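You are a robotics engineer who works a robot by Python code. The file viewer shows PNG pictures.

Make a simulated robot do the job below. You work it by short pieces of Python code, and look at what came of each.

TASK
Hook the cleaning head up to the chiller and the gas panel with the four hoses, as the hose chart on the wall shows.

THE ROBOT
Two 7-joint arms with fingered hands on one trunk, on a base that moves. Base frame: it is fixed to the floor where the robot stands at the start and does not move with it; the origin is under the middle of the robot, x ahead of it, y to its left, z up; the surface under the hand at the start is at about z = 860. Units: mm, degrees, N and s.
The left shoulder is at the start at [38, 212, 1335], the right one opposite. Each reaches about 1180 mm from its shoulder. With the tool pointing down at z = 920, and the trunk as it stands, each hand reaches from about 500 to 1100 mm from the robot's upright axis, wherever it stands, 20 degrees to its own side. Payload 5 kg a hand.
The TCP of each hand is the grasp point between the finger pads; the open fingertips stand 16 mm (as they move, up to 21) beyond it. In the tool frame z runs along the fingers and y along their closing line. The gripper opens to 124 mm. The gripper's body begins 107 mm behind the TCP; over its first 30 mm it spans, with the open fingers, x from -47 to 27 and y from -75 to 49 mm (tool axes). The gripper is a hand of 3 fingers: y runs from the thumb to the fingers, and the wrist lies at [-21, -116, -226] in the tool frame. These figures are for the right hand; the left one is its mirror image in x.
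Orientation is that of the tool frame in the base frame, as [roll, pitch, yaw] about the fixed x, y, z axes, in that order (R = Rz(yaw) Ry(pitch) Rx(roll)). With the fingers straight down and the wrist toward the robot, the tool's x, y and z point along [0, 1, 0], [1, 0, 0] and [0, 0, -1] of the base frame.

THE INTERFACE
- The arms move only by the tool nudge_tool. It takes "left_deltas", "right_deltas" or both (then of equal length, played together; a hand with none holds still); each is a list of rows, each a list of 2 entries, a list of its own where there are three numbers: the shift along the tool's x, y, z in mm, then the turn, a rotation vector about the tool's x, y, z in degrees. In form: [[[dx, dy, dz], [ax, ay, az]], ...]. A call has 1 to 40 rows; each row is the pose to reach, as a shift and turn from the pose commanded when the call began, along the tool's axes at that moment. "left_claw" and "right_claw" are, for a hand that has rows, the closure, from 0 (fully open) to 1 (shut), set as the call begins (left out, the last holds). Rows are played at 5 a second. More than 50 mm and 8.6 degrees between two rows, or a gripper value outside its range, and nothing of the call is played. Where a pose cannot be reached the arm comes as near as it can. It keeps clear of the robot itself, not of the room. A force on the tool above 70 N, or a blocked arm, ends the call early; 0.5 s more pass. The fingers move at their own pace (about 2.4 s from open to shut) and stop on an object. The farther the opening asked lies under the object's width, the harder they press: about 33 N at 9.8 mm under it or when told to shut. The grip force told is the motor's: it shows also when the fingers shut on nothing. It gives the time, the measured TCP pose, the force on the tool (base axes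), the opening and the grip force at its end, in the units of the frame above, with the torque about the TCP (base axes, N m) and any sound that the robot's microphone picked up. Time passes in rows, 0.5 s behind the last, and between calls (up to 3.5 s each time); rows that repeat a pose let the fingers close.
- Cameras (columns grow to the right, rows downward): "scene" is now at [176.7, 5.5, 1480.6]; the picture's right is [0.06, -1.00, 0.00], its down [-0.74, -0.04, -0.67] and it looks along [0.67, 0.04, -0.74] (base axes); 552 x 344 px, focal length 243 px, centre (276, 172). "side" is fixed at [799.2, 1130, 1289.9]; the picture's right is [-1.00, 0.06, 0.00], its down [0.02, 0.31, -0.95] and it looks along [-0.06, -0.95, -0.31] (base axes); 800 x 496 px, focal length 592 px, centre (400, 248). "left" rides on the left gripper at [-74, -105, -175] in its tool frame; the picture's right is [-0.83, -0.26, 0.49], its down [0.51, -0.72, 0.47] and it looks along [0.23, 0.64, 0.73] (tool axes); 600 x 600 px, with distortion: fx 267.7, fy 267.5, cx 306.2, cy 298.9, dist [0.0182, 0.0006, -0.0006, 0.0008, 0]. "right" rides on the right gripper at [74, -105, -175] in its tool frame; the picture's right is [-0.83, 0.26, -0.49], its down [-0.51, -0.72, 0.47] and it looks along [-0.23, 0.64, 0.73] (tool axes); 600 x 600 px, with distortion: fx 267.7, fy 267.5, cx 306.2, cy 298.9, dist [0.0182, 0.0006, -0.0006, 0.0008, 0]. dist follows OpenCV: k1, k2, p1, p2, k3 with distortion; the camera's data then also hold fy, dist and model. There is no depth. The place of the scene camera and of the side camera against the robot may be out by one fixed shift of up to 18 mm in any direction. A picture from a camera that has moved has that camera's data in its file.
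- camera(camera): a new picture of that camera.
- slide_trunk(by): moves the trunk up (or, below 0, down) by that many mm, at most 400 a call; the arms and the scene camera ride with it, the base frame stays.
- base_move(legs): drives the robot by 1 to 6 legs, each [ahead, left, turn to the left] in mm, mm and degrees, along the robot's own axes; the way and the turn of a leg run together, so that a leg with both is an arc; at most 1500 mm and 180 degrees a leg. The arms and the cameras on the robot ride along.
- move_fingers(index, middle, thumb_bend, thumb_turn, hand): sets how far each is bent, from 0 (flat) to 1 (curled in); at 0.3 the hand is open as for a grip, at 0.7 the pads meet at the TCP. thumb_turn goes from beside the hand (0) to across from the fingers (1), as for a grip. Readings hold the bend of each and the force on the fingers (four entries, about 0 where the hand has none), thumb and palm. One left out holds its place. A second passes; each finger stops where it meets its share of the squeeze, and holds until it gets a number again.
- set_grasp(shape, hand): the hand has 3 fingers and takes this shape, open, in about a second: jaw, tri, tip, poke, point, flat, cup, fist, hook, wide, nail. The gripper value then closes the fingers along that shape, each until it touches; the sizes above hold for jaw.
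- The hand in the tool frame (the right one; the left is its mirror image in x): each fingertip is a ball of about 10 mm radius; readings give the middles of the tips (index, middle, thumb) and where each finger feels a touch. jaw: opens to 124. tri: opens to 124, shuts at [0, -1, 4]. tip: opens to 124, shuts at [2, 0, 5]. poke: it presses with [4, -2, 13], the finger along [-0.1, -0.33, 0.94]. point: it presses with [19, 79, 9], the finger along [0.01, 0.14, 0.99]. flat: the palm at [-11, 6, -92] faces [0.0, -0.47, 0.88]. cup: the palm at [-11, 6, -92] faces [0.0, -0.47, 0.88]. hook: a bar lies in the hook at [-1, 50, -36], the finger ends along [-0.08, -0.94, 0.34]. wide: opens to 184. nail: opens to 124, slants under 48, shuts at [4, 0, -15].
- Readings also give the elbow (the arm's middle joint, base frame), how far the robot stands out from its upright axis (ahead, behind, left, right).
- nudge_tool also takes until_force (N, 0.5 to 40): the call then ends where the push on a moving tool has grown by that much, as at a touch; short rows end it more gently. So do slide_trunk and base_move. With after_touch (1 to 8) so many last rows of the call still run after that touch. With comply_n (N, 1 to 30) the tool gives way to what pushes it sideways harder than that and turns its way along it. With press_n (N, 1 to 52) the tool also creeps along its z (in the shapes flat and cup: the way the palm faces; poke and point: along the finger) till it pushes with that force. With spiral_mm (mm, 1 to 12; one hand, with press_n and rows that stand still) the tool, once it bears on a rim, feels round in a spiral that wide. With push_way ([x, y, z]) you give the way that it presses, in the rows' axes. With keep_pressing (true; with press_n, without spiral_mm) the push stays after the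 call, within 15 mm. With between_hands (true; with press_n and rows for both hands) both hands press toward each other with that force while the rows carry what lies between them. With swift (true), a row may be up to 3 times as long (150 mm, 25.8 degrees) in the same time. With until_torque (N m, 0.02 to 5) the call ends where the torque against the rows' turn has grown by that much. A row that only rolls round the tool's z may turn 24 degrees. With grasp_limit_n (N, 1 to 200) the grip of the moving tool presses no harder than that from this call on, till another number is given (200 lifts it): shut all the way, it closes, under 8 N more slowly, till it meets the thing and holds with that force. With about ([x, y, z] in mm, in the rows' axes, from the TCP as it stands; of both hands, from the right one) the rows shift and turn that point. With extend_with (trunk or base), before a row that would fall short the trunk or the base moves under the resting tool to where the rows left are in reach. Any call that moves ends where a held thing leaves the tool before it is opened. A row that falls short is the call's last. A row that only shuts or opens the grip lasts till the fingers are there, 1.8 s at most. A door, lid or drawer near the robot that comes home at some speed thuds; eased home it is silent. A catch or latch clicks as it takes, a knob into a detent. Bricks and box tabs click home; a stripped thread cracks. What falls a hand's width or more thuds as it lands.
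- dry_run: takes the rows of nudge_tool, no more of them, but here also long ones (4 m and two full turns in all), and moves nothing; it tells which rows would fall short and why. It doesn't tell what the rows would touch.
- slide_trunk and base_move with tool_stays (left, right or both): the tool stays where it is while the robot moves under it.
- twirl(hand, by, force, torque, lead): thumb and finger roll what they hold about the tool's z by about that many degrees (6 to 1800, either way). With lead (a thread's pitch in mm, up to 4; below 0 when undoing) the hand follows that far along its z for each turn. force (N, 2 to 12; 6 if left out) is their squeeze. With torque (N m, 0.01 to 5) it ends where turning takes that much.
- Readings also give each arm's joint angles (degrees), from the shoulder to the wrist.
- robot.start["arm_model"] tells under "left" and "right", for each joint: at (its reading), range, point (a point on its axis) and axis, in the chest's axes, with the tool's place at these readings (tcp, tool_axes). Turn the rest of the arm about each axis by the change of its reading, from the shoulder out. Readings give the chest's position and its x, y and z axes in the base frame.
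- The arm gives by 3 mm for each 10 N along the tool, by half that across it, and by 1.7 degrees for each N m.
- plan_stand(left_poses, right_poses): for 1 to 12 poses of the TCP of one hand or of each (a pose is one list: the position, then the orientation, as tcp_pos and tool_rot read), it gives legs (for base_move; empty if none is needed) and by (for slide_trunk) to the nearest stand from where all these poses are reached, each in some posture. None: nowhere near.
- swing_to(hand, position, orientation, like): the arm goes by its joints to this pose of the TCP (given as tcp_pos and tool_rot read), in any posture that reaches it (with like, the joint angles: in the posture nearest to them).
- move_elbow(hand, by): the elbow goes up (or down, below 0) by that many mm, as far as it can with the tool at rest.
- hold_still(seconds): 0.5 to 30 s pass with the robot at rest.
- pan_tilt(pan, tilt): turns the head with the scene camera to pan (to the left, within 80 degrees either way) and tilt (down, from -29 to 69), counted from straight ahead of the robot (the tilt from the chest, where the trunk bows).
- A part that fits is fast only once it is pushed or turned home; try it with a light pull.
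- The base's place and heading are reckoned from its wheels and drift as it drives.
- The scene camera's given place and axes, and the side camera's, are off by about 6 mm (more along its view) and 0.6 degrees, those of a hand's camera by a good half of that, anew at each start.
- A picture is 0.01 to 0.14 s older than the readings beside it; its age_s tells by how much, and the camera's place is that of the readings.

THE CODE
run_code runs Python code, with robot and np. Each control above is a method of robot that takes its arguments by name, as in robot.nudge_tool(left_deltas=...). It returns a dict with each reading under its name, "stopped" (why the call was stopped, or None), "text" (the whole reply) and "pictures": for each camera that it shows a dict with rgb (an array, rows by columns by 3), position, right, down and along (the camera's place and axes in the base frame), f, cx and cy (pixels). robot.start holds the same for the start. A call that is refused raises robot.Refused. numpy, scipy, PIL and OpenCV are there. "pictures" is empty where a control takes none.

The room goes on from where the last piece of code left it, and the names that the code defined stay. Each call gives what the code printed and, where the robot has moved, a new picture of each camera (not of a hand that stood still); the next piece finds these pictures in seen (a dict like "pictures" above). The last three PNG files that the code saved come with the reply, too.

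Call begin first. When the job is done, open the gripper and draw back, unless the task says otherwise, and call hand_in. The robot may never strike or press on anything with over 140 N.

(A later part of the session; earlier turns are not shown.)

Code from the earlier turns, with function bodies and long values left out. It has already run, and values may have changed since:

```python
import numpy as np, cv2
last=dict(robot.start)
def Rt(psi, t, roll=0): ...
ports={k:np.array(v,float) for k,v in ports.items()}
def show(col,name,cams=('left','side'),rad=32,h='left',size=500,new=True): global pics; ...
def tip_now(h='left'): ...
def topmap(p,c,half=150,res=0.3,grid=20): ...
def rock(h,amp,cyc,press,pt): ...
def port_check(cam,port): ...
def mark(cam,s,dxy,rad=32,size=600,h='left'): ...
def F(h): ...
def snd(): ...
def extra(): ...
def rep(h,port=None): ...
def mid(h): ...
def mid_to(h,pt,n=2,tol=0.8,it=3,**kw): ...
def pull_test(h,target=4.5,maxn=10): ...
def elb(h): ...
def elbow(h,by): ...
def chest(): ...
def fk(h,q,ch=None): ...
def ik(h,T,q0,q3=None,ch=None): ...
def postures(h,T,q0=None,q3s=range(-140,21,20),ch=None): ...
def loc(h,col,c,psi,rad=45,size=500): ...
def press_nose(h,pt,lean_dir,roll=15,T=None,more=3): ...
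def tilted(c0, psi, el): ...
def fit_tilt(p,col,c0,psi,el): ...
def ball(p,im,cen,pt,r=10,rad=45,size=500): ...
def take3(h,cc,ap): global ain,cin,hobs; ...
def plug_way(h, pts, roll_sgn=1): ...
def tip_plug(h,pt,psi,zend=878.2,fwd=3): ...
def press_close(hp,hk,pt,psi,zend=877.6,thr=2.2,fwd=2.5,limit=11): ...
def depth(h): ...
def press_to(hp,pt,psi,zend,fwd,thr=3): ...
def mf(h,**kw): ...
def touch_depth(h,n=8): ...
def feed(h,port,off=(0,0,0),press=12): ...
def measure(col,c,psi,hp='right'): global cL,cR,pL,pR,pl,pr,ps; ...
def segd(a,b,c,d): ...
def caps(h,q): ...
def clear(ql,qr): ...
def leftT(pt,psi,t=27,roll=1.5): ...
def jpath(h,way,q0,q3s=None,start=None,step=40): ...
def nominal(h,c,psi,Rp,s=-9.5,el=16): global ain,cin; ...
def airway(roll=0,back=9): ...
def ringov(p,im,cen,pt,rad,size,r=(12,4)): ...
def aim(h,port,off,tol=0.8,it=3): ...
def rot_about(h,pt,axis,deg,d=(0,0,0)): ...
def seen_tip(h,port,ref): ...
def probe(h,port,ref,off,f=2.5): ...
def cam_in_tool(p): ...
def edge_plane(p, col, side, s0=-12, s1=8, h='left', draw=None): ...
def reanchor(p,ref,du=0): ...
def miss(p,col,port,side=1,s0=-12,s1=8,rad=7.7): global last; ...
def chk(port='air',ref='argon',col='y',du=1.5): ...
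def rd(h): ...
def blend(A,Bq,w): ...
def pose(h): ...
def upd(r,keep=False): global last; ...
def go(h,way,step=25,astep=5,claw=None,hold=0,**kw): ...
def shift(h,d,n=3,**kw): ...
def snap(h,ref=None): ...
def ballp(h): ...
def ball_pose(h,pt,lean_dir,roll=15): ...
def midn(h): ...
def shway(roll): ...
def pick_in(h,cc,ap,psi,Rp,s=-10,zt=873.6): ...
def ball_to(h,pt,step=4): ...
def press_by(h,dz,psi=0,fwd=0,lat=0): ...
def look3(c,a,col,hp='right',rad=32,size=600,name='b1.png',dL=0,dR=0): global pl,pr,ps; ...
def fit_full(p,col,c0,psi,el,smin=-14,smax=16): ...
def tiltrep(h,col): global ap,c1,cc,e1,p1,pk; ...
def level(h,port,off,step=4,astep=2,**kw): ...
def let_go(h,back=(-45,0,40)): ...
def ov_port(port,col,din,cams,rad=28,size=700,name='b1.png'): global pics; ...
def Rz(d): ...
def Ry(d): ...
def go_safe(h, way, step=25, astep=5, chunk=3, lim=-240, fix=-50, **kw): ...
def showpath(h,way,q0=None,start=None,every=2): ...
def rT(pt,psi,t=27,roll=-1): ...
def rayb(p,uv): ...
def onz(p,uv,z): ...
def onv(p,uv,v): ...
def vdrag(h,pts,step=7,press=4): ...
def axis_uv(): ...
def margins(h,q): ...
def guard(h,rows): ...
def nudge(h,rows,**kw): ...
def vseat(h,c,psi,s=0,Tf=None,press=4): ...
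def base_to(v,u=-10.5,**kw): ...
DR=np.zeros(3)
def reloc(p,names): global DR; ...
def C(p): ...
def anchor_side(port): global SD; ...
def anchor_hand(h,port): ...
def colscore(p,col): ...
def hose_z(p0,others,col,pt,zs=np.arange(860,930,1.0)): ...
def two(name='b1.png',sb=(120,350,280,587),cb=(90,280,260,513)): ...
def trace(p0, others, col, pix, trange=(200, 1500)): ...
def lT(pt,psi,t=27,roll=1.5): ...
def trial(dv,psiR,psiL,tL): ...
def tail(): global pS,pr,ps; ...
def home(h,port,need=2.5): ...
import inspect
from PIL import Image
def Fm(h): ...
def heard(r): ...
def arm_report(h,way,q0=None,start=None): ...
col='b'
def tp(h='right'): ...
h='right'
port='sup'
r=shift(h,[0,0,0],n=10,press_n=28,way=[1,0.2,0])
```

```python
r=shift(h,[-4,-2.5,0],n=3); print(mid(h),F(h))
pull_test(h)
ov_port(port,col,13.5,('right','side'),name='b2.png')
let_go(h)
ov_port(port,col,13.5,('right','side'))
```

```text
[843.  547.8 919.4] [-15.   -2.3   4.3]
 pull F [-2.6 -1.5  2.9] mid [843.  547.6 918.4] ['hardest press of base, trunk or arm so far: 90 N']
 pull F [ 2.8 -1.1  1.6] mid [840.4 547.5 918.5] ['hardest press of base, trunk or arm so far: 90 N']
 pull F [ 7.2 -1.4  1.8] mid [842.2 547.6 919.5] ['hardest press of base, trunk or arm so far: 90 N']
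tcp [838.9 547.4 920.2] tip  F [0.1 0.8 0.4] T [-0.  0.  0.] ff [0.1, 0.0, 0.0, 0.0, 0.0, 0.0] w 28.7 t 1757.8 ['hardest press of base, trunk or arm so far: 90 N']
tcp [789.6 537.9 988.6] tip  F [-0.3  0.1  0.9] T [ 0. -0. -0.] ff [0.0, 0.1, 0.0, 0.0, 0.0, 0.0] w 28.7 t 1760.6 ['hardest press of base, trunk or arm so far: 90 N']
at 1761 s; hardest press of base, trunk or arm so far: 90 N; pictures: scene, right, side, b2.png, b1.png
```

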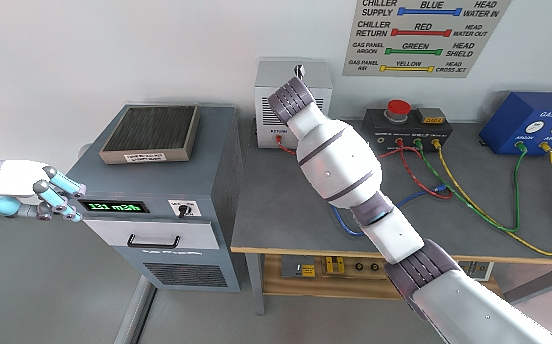

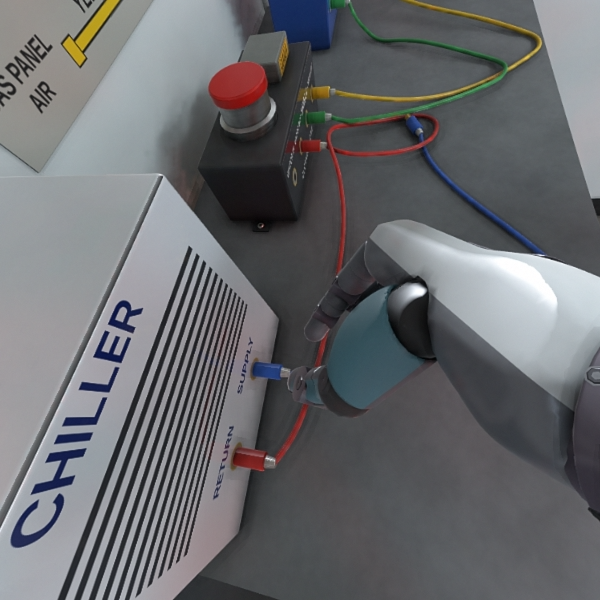

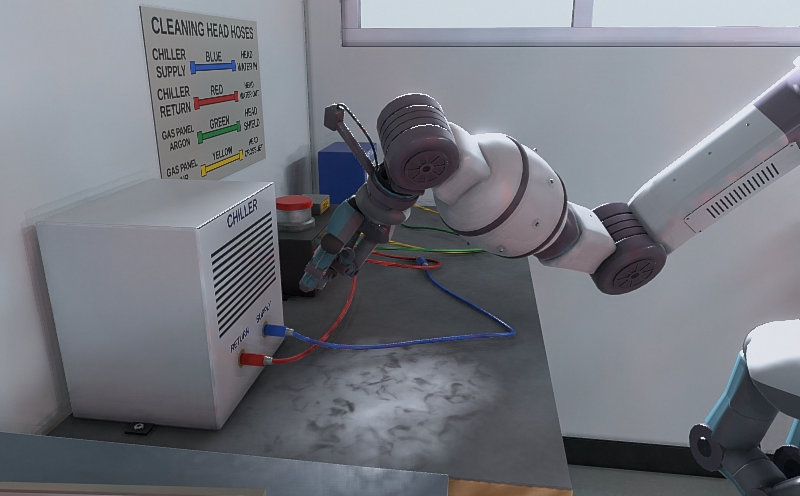

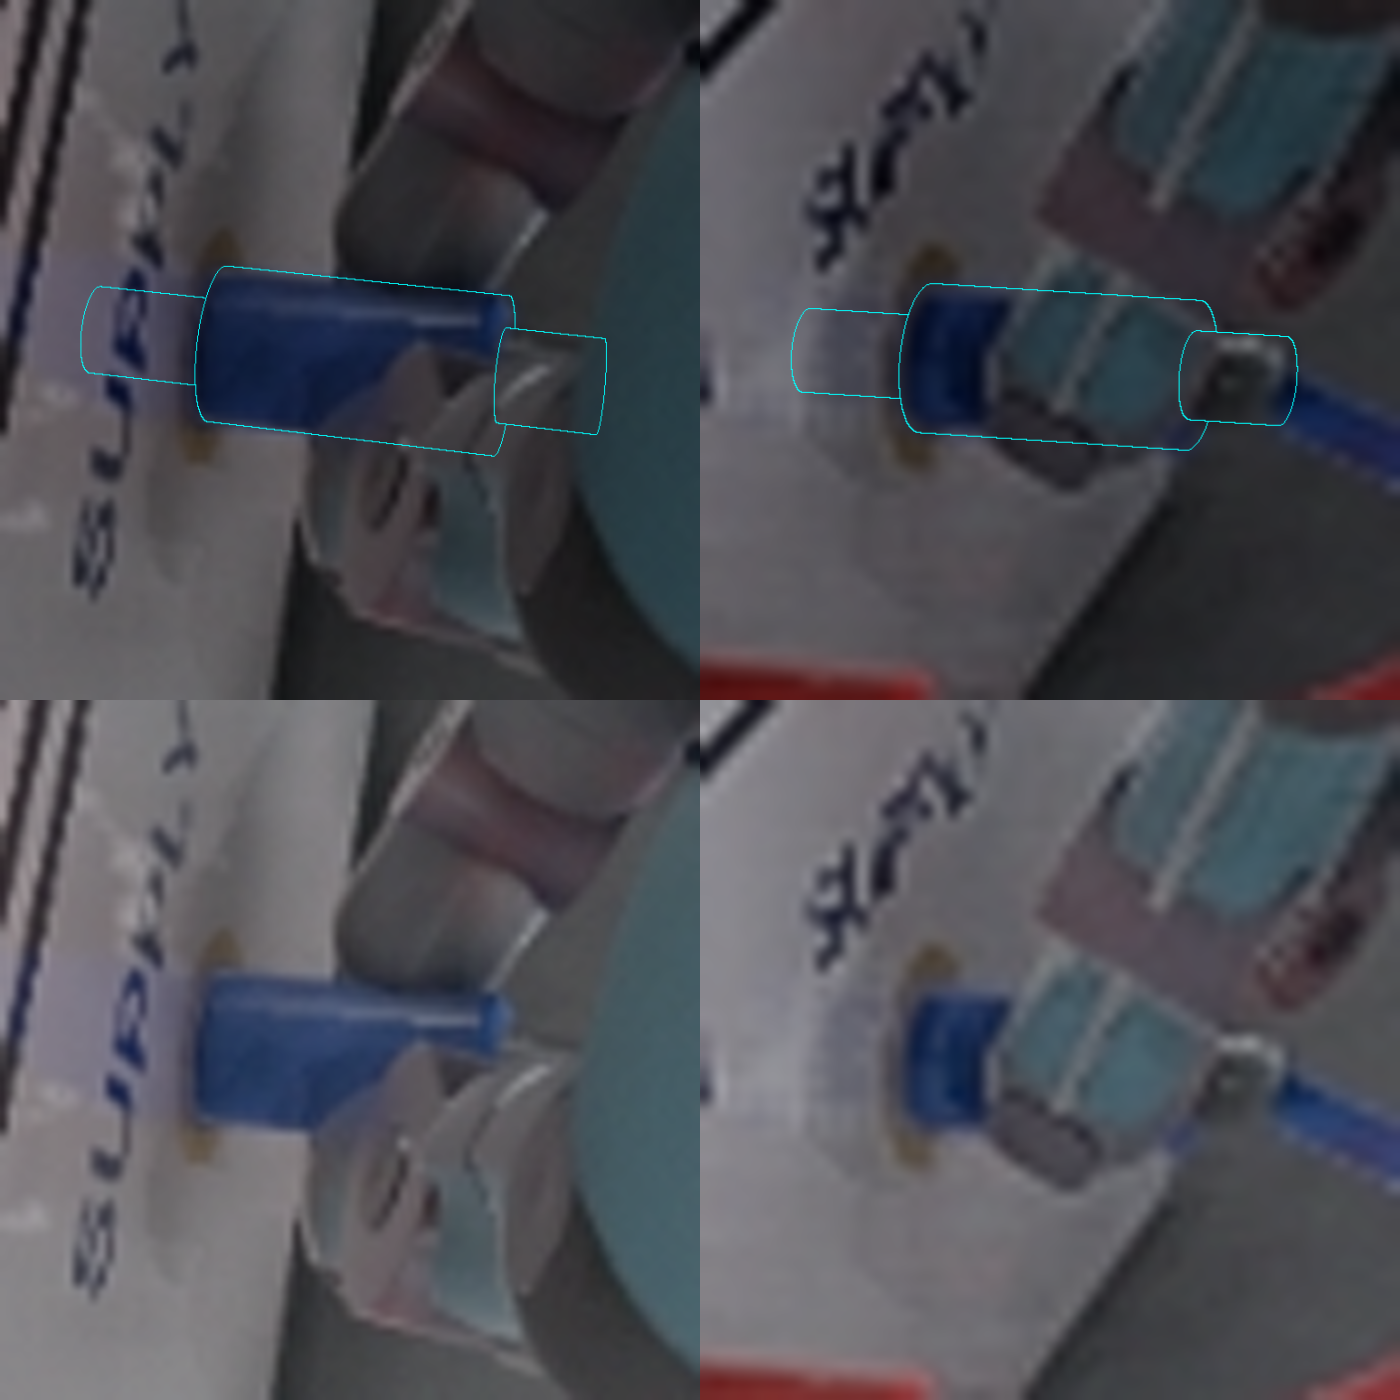

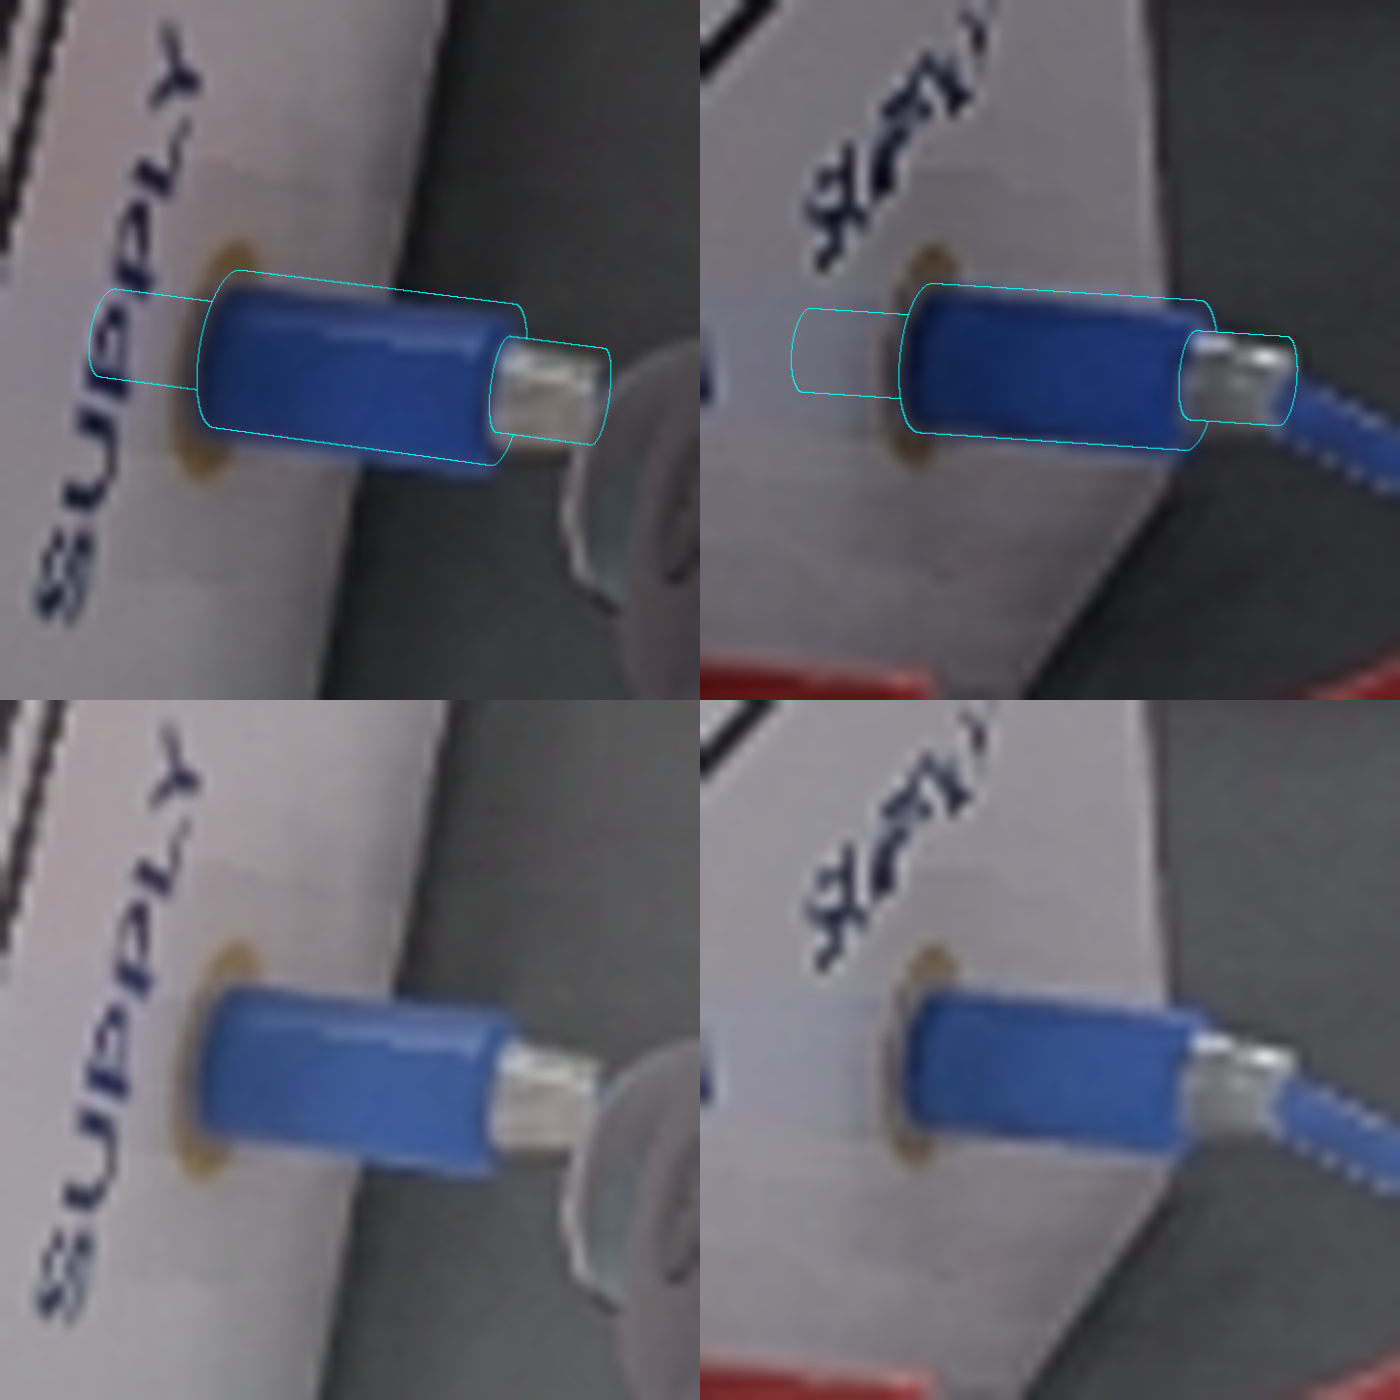

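```python
h='right'
way=[rT([700,480,1010],20), rT([660,400,1010],35)]
showpath(h,way)
go(h,way,claw=0.84)
base_to(450)
SD=np.zeros(3); p=snap('right'); reloc(p,('win',))
print(DR,ports['win'])
two()
```

```text
[51, 5, -31, 100, -15, -114, 123] 0.0 tcp [767. 523. 995.] elb [325. 363. 958.] wr [ 623.  591. 1193.]
[45, 3, -27, 109, -26, -114, 100] 0.0 tcp [ 720.  494. 1007.] elb [284. 376. 928.] wr [ 573.  571. 1200.]
[41, 8, -24, 118, -24, -112, 87] 0.0 tcp [ 684.  453. 1013.] elb [250. 337. 911.] wr [ 528.  521. 1203.]
[36, 15, -17, 125, -12, -106, 79] 0.0 tcp [ 657.  399. 1013.] elb [209. 275. 904.] wr [ 492.  439. 1203.]
[36, 15, -17, 125, -12, -106, 79] 0.0 tcp [ 657.  399. 1013.] elb [209. 275. 904.] wr [ 492.  439. 1203.]
leg [  -2. -153.    0.] None [-13.1 446.9] [73.9, 440.9, -12.4] ['hardest press of base, trunk or arm so far: 90 N']
left uvz [ 423.2  875.7 1057.9] F [-0.5  0.1  0.3] w 0.0 gf 0.2 elb [ -24. 1139. 1375.] j [78, 103, -78, 119, 142, -52, -81] t 1765.4
right uvz [ 650.7  244.4 1012.7] F [ 0.2  0.5 -0.3] w 19.5 gf 0.1 elb [206. 109. 912.] j [36, 17, -19, 126, -10, -107, 82] t 1765.4
win [ 0.3 -7.7  0. ] 0.91
[ 0.3 -7.7  0. ] [867.1 265.7 913.9]
at 1765 s; hardest press of base, trunk or arm so far: 90 N; pictures: scene, right, left, side, b1.png
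```

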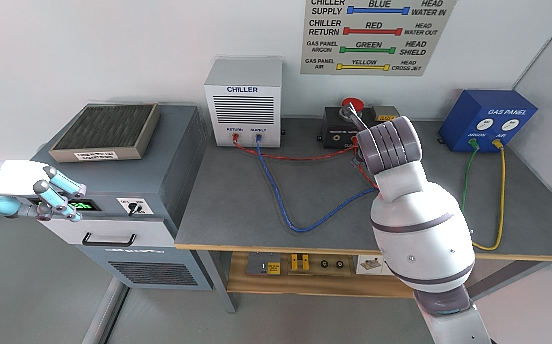

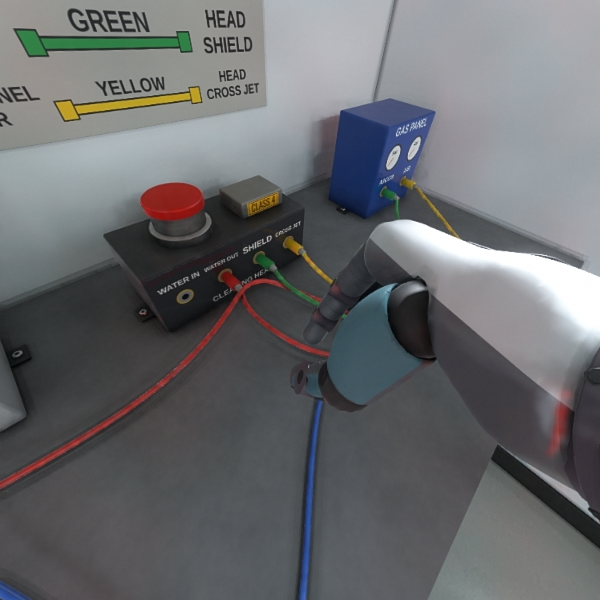

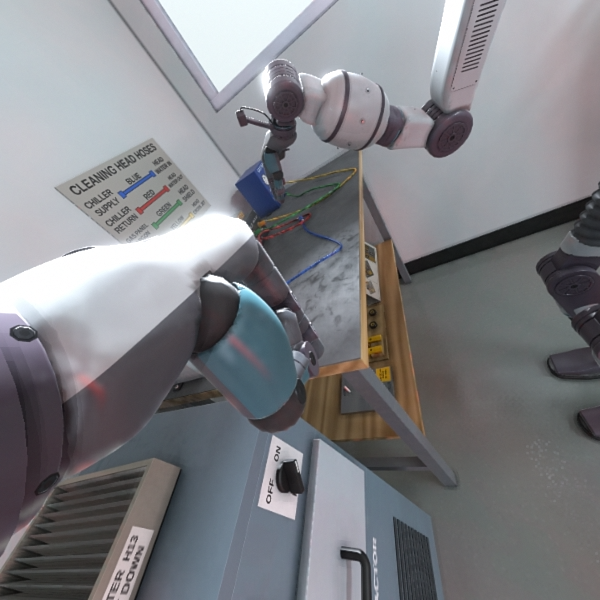

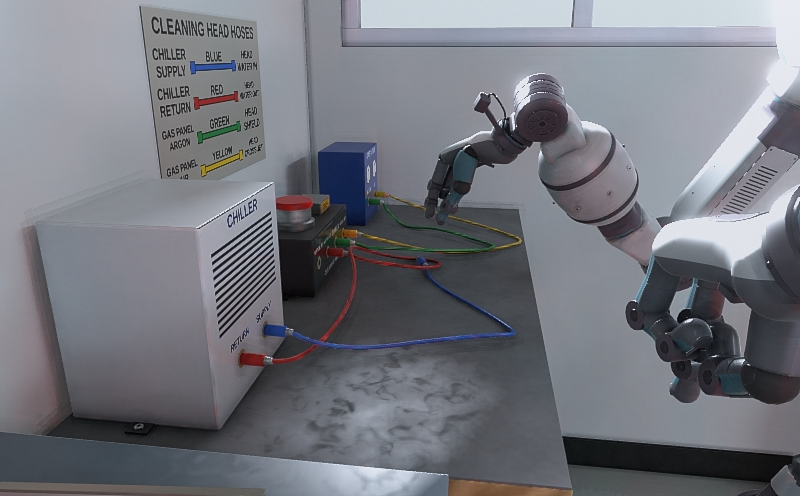

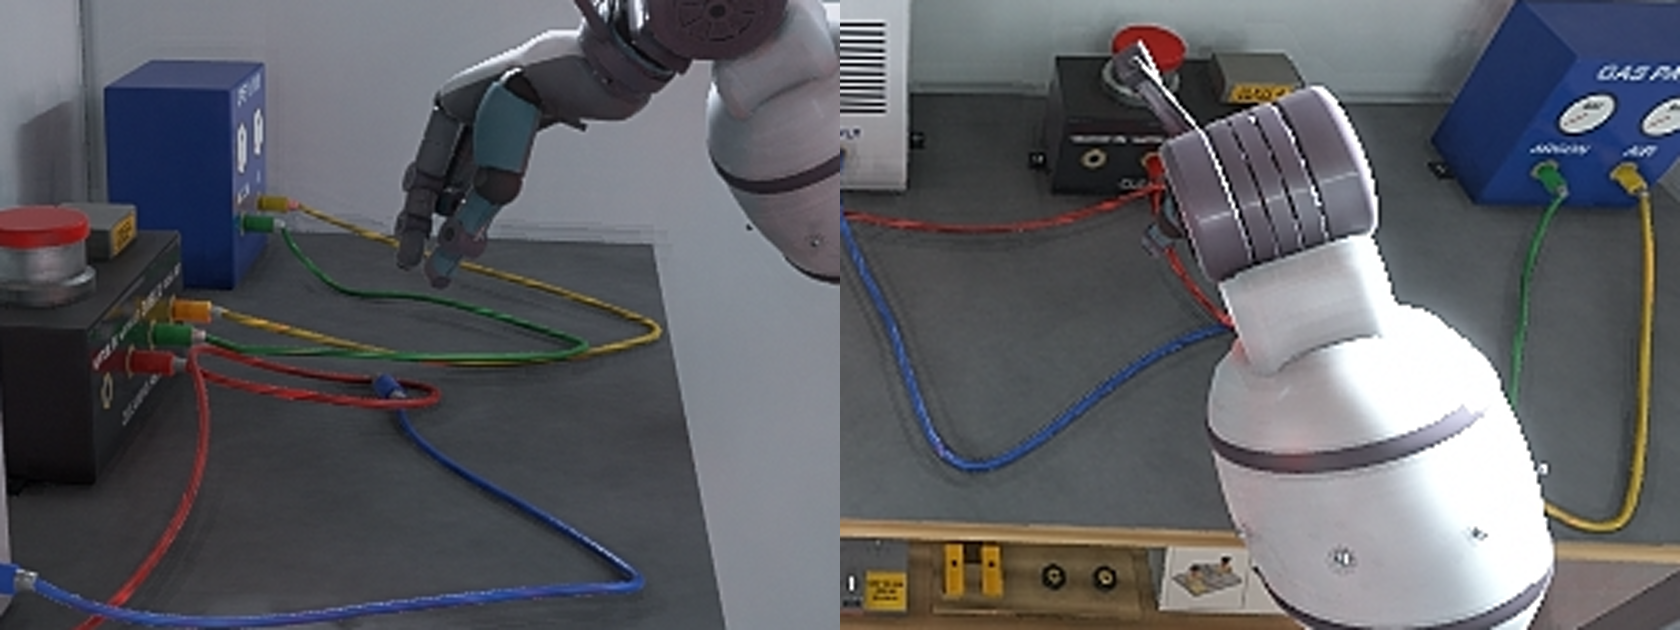

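```python
elbow('right',130)
ps=snap('side'); pc=snap('scene'); pr=snap('right'); pl=snap('left')
pix=[(340,347),(400,344),(460,337),(500,334),(508,327),(490,316),(460,298),(437,282),(428,272)]
out=trace(ps,[pc,pr,pl],'b',pix)
print(out)
im=topmap(pc,np.array([650,400,864.]),300,0.75,50)
(im if hasattr(im,'save') else Image.fromarray(im)).save('b1.png')
im=topmap(ps,np.array([650,400,864.]),300,0.75,50)
(im if hasattr(im,'save') else Image.fromarray(im)).save('b2.png')
```

```text
right uvz [ 651.3  244.3 1012.1] F [-0.7 -0.6 -0.6] w 19.5 gf 0.0 elb [ 252.  -52. 1032.] j [51, 40, -42, 126, 10, -107, 111] t 1767.1
[(array([909.3, -20.1, 588.2]), np.float32(6.662823)), (array([727.4, 188. , 716.4]), np.float32(11.370618)), (array([601.9, 296.9, 795.3]), np.float32(11.123003)), (array([532.9, 339.3, 826.9]), np.float32(6.018749)), (array([515.7, 247.6, 797.4]), np.float32(4.13333)), (array([551.1, 336.3, 857.9]), np.float32(20.848812)), (array([605. , 272.4, 860.8]), np.float32(18.780088)), (array([652.1, 210.7, 865.2]), np.float32(9.202738)), (array([675. , 156.1, 864.2]), np.float32(9.491625))]
at 1767 s; hardest press of base, trunk or arm so far: 90 N; pictures: scene, side, b1.png, b2.png
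```

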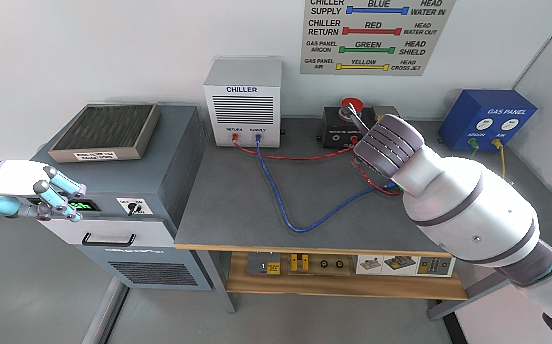

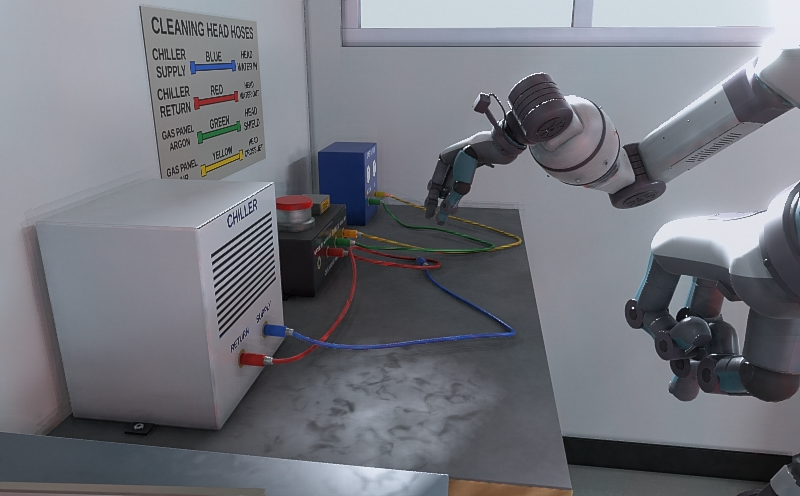

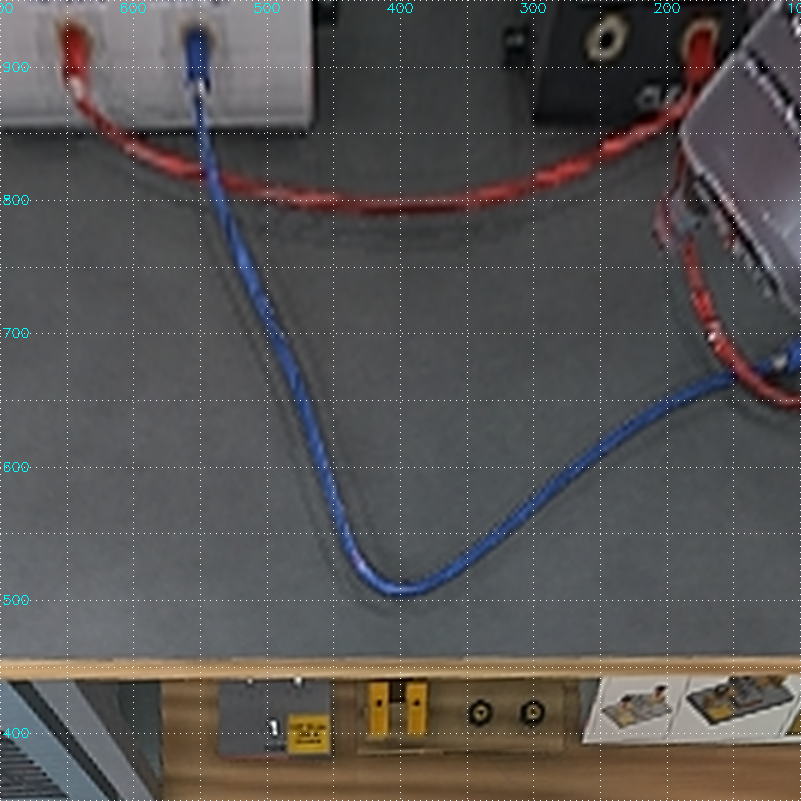

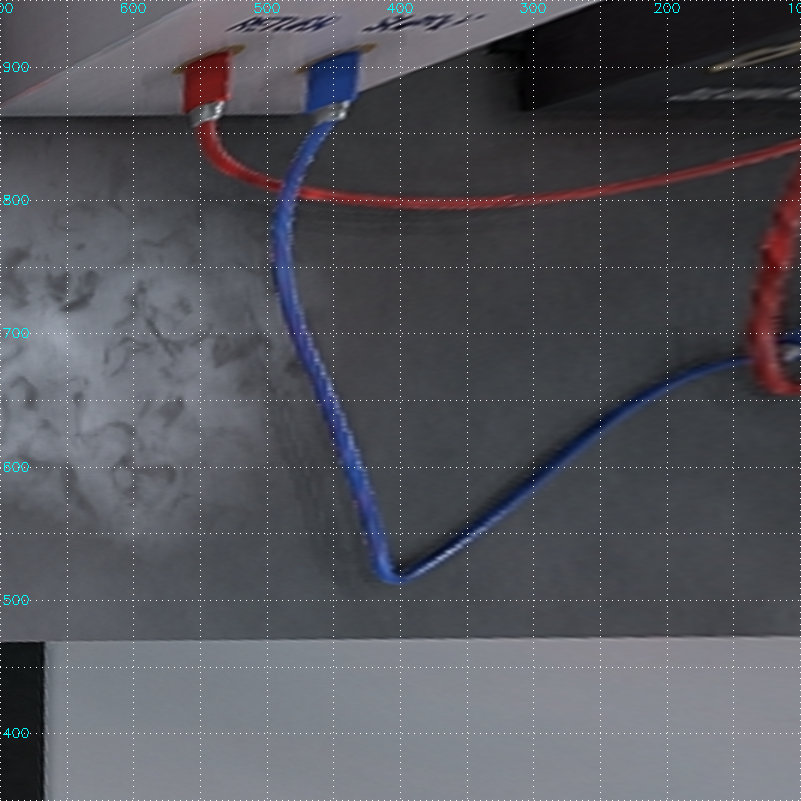

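```python
go_safe('right',[rT([680,90,1010],30)])
T1=ball_pose('left',np.array([565,398,915.]),80,15)
T2=ball_pose('left',np.array([535,600,873.]),80,15)
showpath('left',[(T1[0]+[0,150,100],T1[1]),T1,T2])
go('left',[(T1[0]+[0,150,100],T1[1])])
go('left',[T1],step=20)
print(clear(np.array(last['left_joint angles']),np.array(last['right_joint angles'])),ballp('left'))
```

```text
right uvz [ 677.2   88.6 1013.3] F [-0.   0.1 -0.1] w 19.6 gf 0.0 elb [ 192. -132. 1078.] j [46, 52, -32, 120, 19, -94, 109] t 1770.8
[78, 99, -77, 119, 139, -52, -78] 0.0 tcp [ 439.  838. 1054.] elb [  11. 1140. 1358.] wr [ 418. 1009. 1242.]
[79, 89, -75, 119, 133, -52, -72] 0.0 tcp [ 472.  766. 1045.] elb [  83. 1138. 1321.] wr [ 469.  938. 1233.]
[81, 78, -76, 117, 128, -53, -67] 0.0 tcp [ 505.  694. 1037.] elb [ 162. 1120. 1285.] wr [ 519.  865. 1224.]
[83, 67, -77, 113, 124, -55, -64] 0.0 tcp [ 537.  622. 1028.] elb [ 242. 1085. 1255.] wr [ 570.  790. 1215.]
[85, 56, -78, 107, 122, -57, -64] 0.0 tcp [ 570.  550. 1019.] elb [ 315. 1034. 1233.] wr [ 621.  714. 1207.]
[84, 50, -81, 106, 117, -52, -61] 0.0 tcp [570. 490. 979.] elb [ 347.  999. 1209.] wr [ 621.  654. 1167.]
[82, 44, -83, 103, 113, -48, -58] 0.0 tcp [570. 430. 939.] elb [ 376.  959. 1185.] wr [ 621.  594. 1127.]
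[80, 44, -84, 102, 113, -47, -60] 0.0 tcp [565. 433. 912.] elb [ 371.  959. 1173.] wr [ 616.  597. 1100.]
[78, 50, -83, 104, 116, -49, -67] 0.0 tcp [555. 501. 898.] elb [ 331. 1000. 1176.] wr [ 606.  665. 1086.]
[75, 56, -81, 103, 120, -51, -75] 0.0 tcp [545. 568. 884.] elb [ 292. 1034. 1183.] wr [ 596.  732. 1072.]
[73, 59, -80, 103, 122, -53, -79] 0.0 tcp [540. 602. 877.] elb [ 273. 1049. 1187.] wr [ 591.  766. 1065.]
204.23999566648962 [566.  399.  913.1]
at 1777 s; hardest press of base, trunk or arm so far: 90 N; pictures: scene, right, left, side
```

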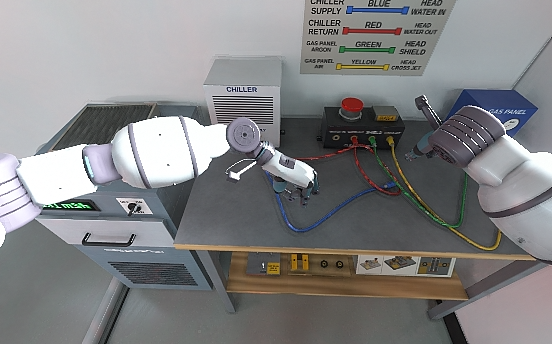

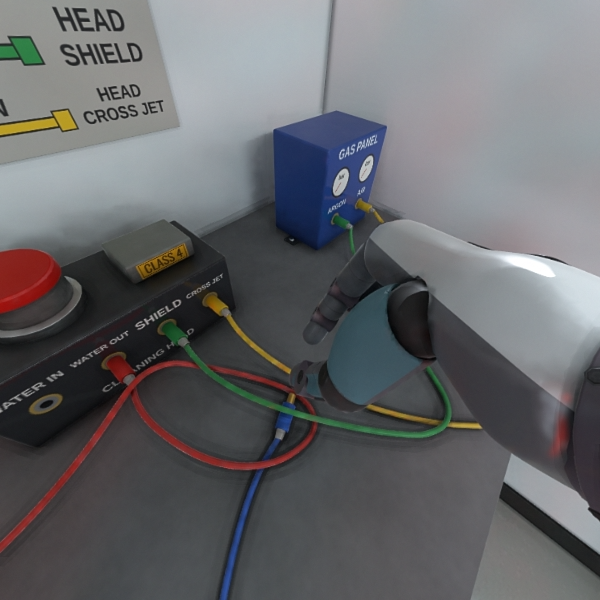

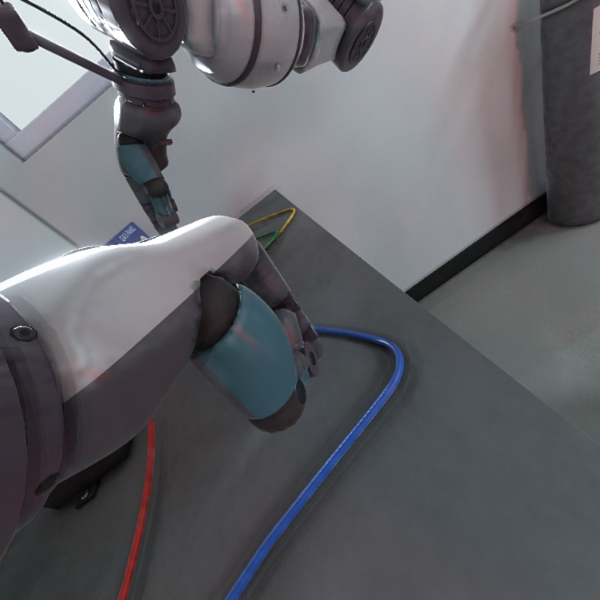

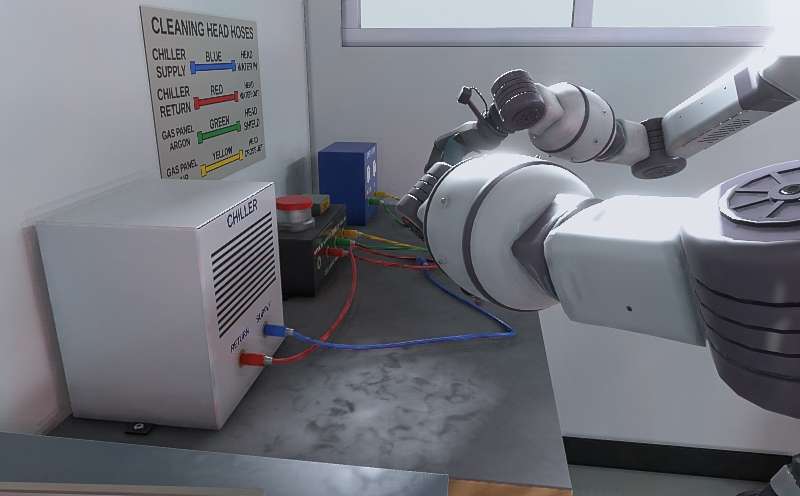

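```python
ball_to('left',[565,398,875.5])
print(F('left'),last['left_finger forces'])
r=shift('left',[-15,122,0],n=16,until_force=4)
print(heard(r),ballp('left'),F('left'),last['left_finger forces'])
```

```text
ball [566.  398.4 876.6] [566.  398.8 876.5] 0.0
[-0.3  0.  -0.6] [0.0, 0.1, 0.1, 0.0, 0.0, 0.1]
[] [551.1 520.7 876.8] [-0.2  0.1  0.6] [0.1, 0.1, 0.0, 0.0, 0.1, 0.1]
at 1788 s; hardest press of base, trunk or arm so far: 90 N; pictures: scene, left, side
```

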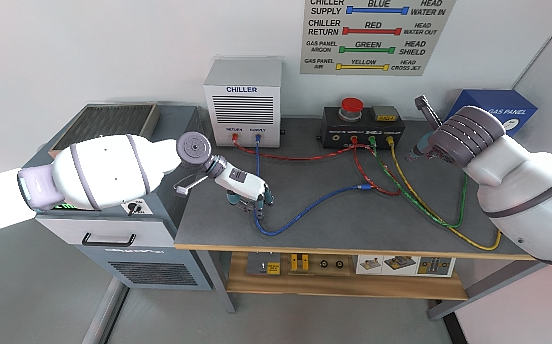

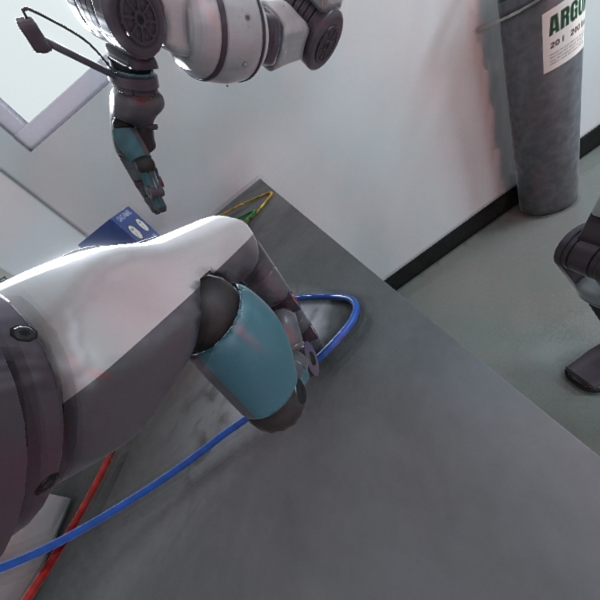

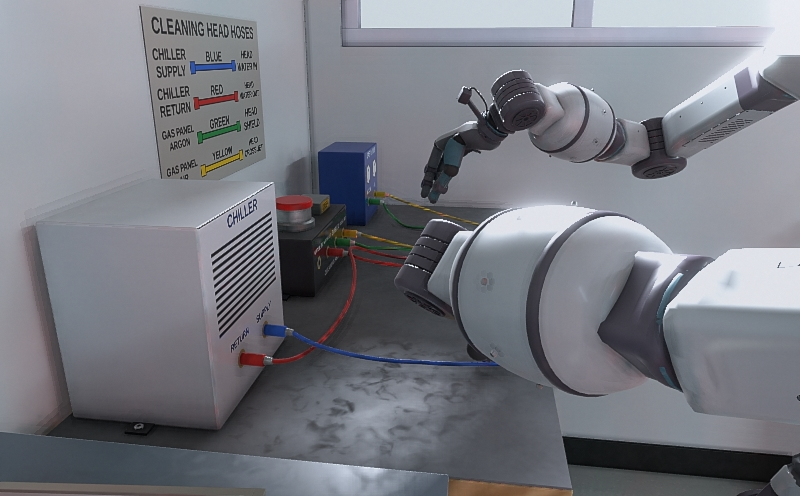

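```python
r=shift('left',[-5,112,0],n=14,until_force=4)
print(heard(r),ballp('left'),F('left'),last['left_finger forces'])
pc=snap('scene')
im=topmap(pc,np.array([650,400,864.]),300,0.75,50)
(im if hasattr(im,'save') else Image.fromarray(im)).save('b1.png')
```

```text
[] [545.6 633.4 877.3] [-0.6  0.2  0.5] [0.1, 0.0, 0.0, 0.0, 0.0, 0.0]
at 1796 s; hardest press of base, trunk or arm so far: 90 N; pictures: scene, left, side, b1.png
```

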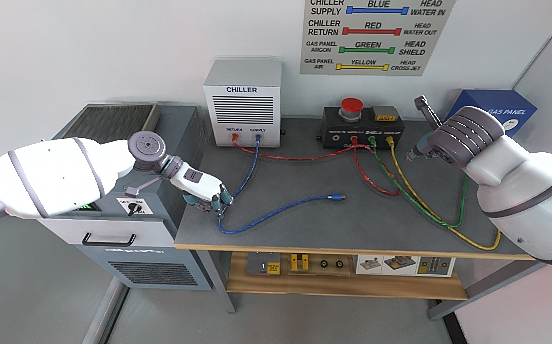

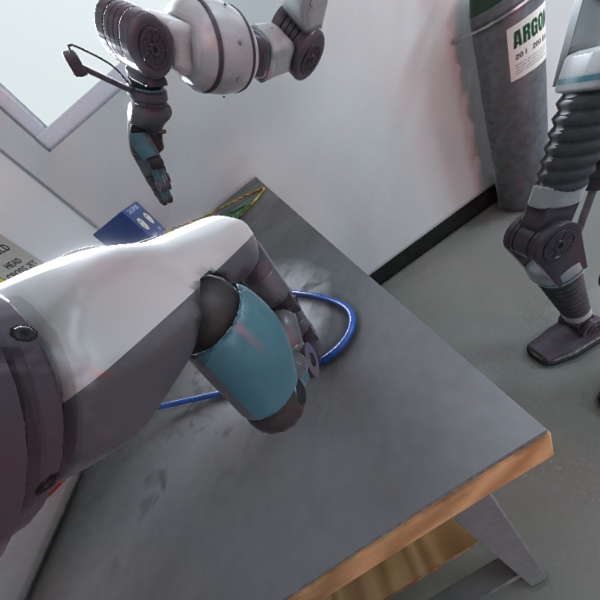

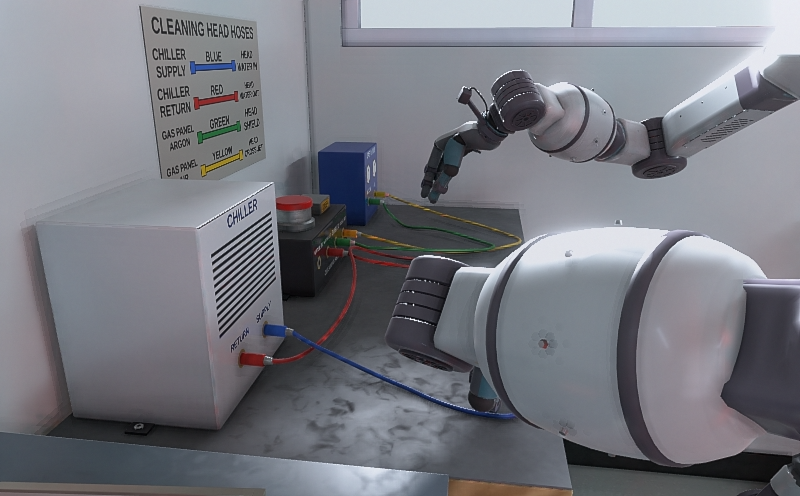

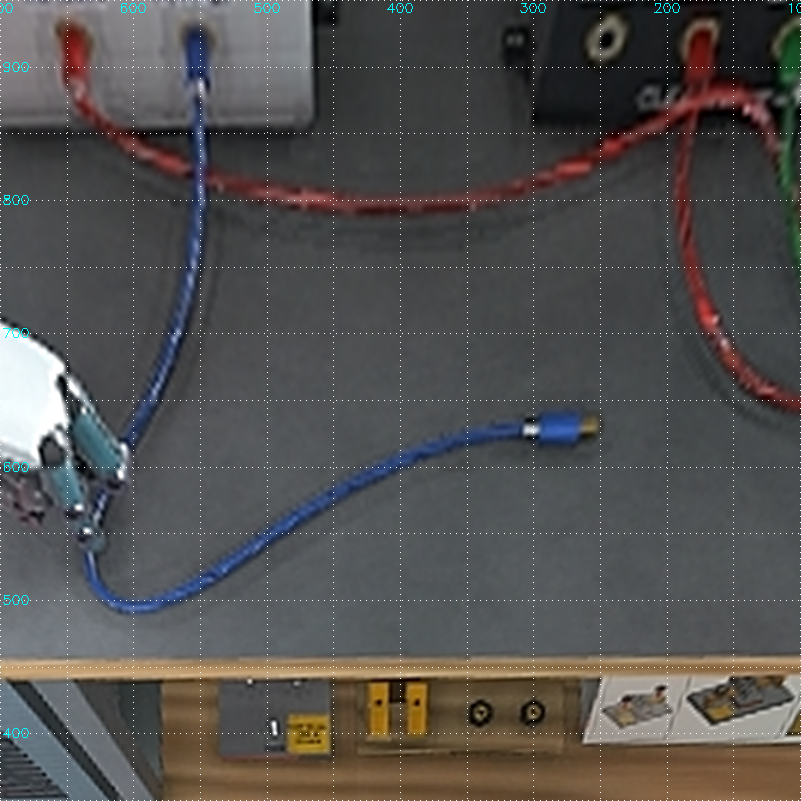

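```python
shift('left',[0,-15,0],n=4)
shift('left',[0,0,70],n=6)
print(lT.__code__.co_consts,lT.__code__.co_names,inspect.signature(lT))
My=np.diag([1,-1,1.]); Mx=np.diag([-1,1,1.])
def mir(T): return (My@T[0],My@T[1]@Mx)
a1=mir(rT([0,0,0],65)); a2=lT([0,0,0],-65,27); print(a1,a2, Rt(-65,27,1))
a1=mir(ball_pose('left',np.zeros(3),70,15)); a2=ball_pose('right',np.zeros(3),-70,15); print(a1,a2)
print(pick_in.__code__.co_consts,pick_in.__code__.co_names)
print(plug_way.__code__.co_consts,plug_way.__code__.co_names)
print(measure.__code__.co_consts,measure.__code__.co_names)
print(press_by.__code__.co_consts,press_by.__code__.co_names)
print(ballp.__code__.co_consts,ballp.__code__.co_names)
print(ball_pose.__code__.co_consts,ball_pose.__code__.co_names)
pc=snap('scene')
im=topmap(pc,np.array([650,400,864.]),300,0.75,50)
(im if hasattr(im,'save') else Image.fromarray(im)).save('b1.png')
```

```text
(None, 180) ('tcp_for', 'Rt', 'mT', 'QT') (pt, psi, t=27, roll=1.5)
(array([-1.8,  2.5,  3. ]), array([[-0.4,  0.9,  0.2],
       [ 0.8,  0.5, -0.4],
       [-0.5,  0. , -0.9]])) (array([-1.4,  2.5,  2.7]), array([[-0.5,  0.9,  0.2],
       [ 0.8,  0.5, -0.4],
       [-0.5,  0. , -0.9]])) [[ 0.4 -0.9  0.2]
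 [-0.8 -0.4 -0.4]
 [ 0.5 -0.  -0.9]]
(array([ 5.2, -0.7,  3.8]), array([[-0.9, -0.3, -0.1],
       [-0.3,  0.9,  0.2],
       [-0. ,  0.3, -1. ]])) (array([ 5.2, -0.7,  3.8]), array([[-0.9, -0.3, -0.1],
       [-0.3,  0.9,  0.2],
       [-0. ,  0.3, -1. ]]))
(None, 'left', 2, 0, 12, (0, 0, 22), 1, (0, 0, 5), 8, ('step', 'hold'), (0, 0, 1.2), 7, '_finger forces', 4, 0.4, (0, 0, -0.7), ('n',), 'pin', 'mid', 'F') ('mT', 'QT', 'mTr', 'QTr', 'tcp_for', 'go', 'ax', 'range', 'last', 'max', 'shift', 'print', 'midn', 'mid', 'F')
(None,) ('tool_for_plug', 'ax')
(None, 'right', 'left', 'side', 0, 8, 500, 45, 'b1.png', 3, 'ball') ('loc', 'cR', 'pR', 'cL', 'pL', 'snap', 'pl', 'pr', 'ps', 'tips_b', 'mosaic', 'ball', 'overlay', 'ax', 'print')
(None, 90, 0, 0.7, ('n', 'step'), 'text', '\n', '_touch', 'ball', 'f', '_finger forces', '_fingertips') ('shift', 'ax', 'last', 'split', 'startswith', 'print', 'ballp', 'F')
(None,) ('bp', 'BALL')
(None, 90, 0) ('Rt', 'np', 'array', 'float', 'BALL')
at 1800 s; hardest press of base, trunk or arm so far: 90 N; pictures: scene, left, side, b1.png
```

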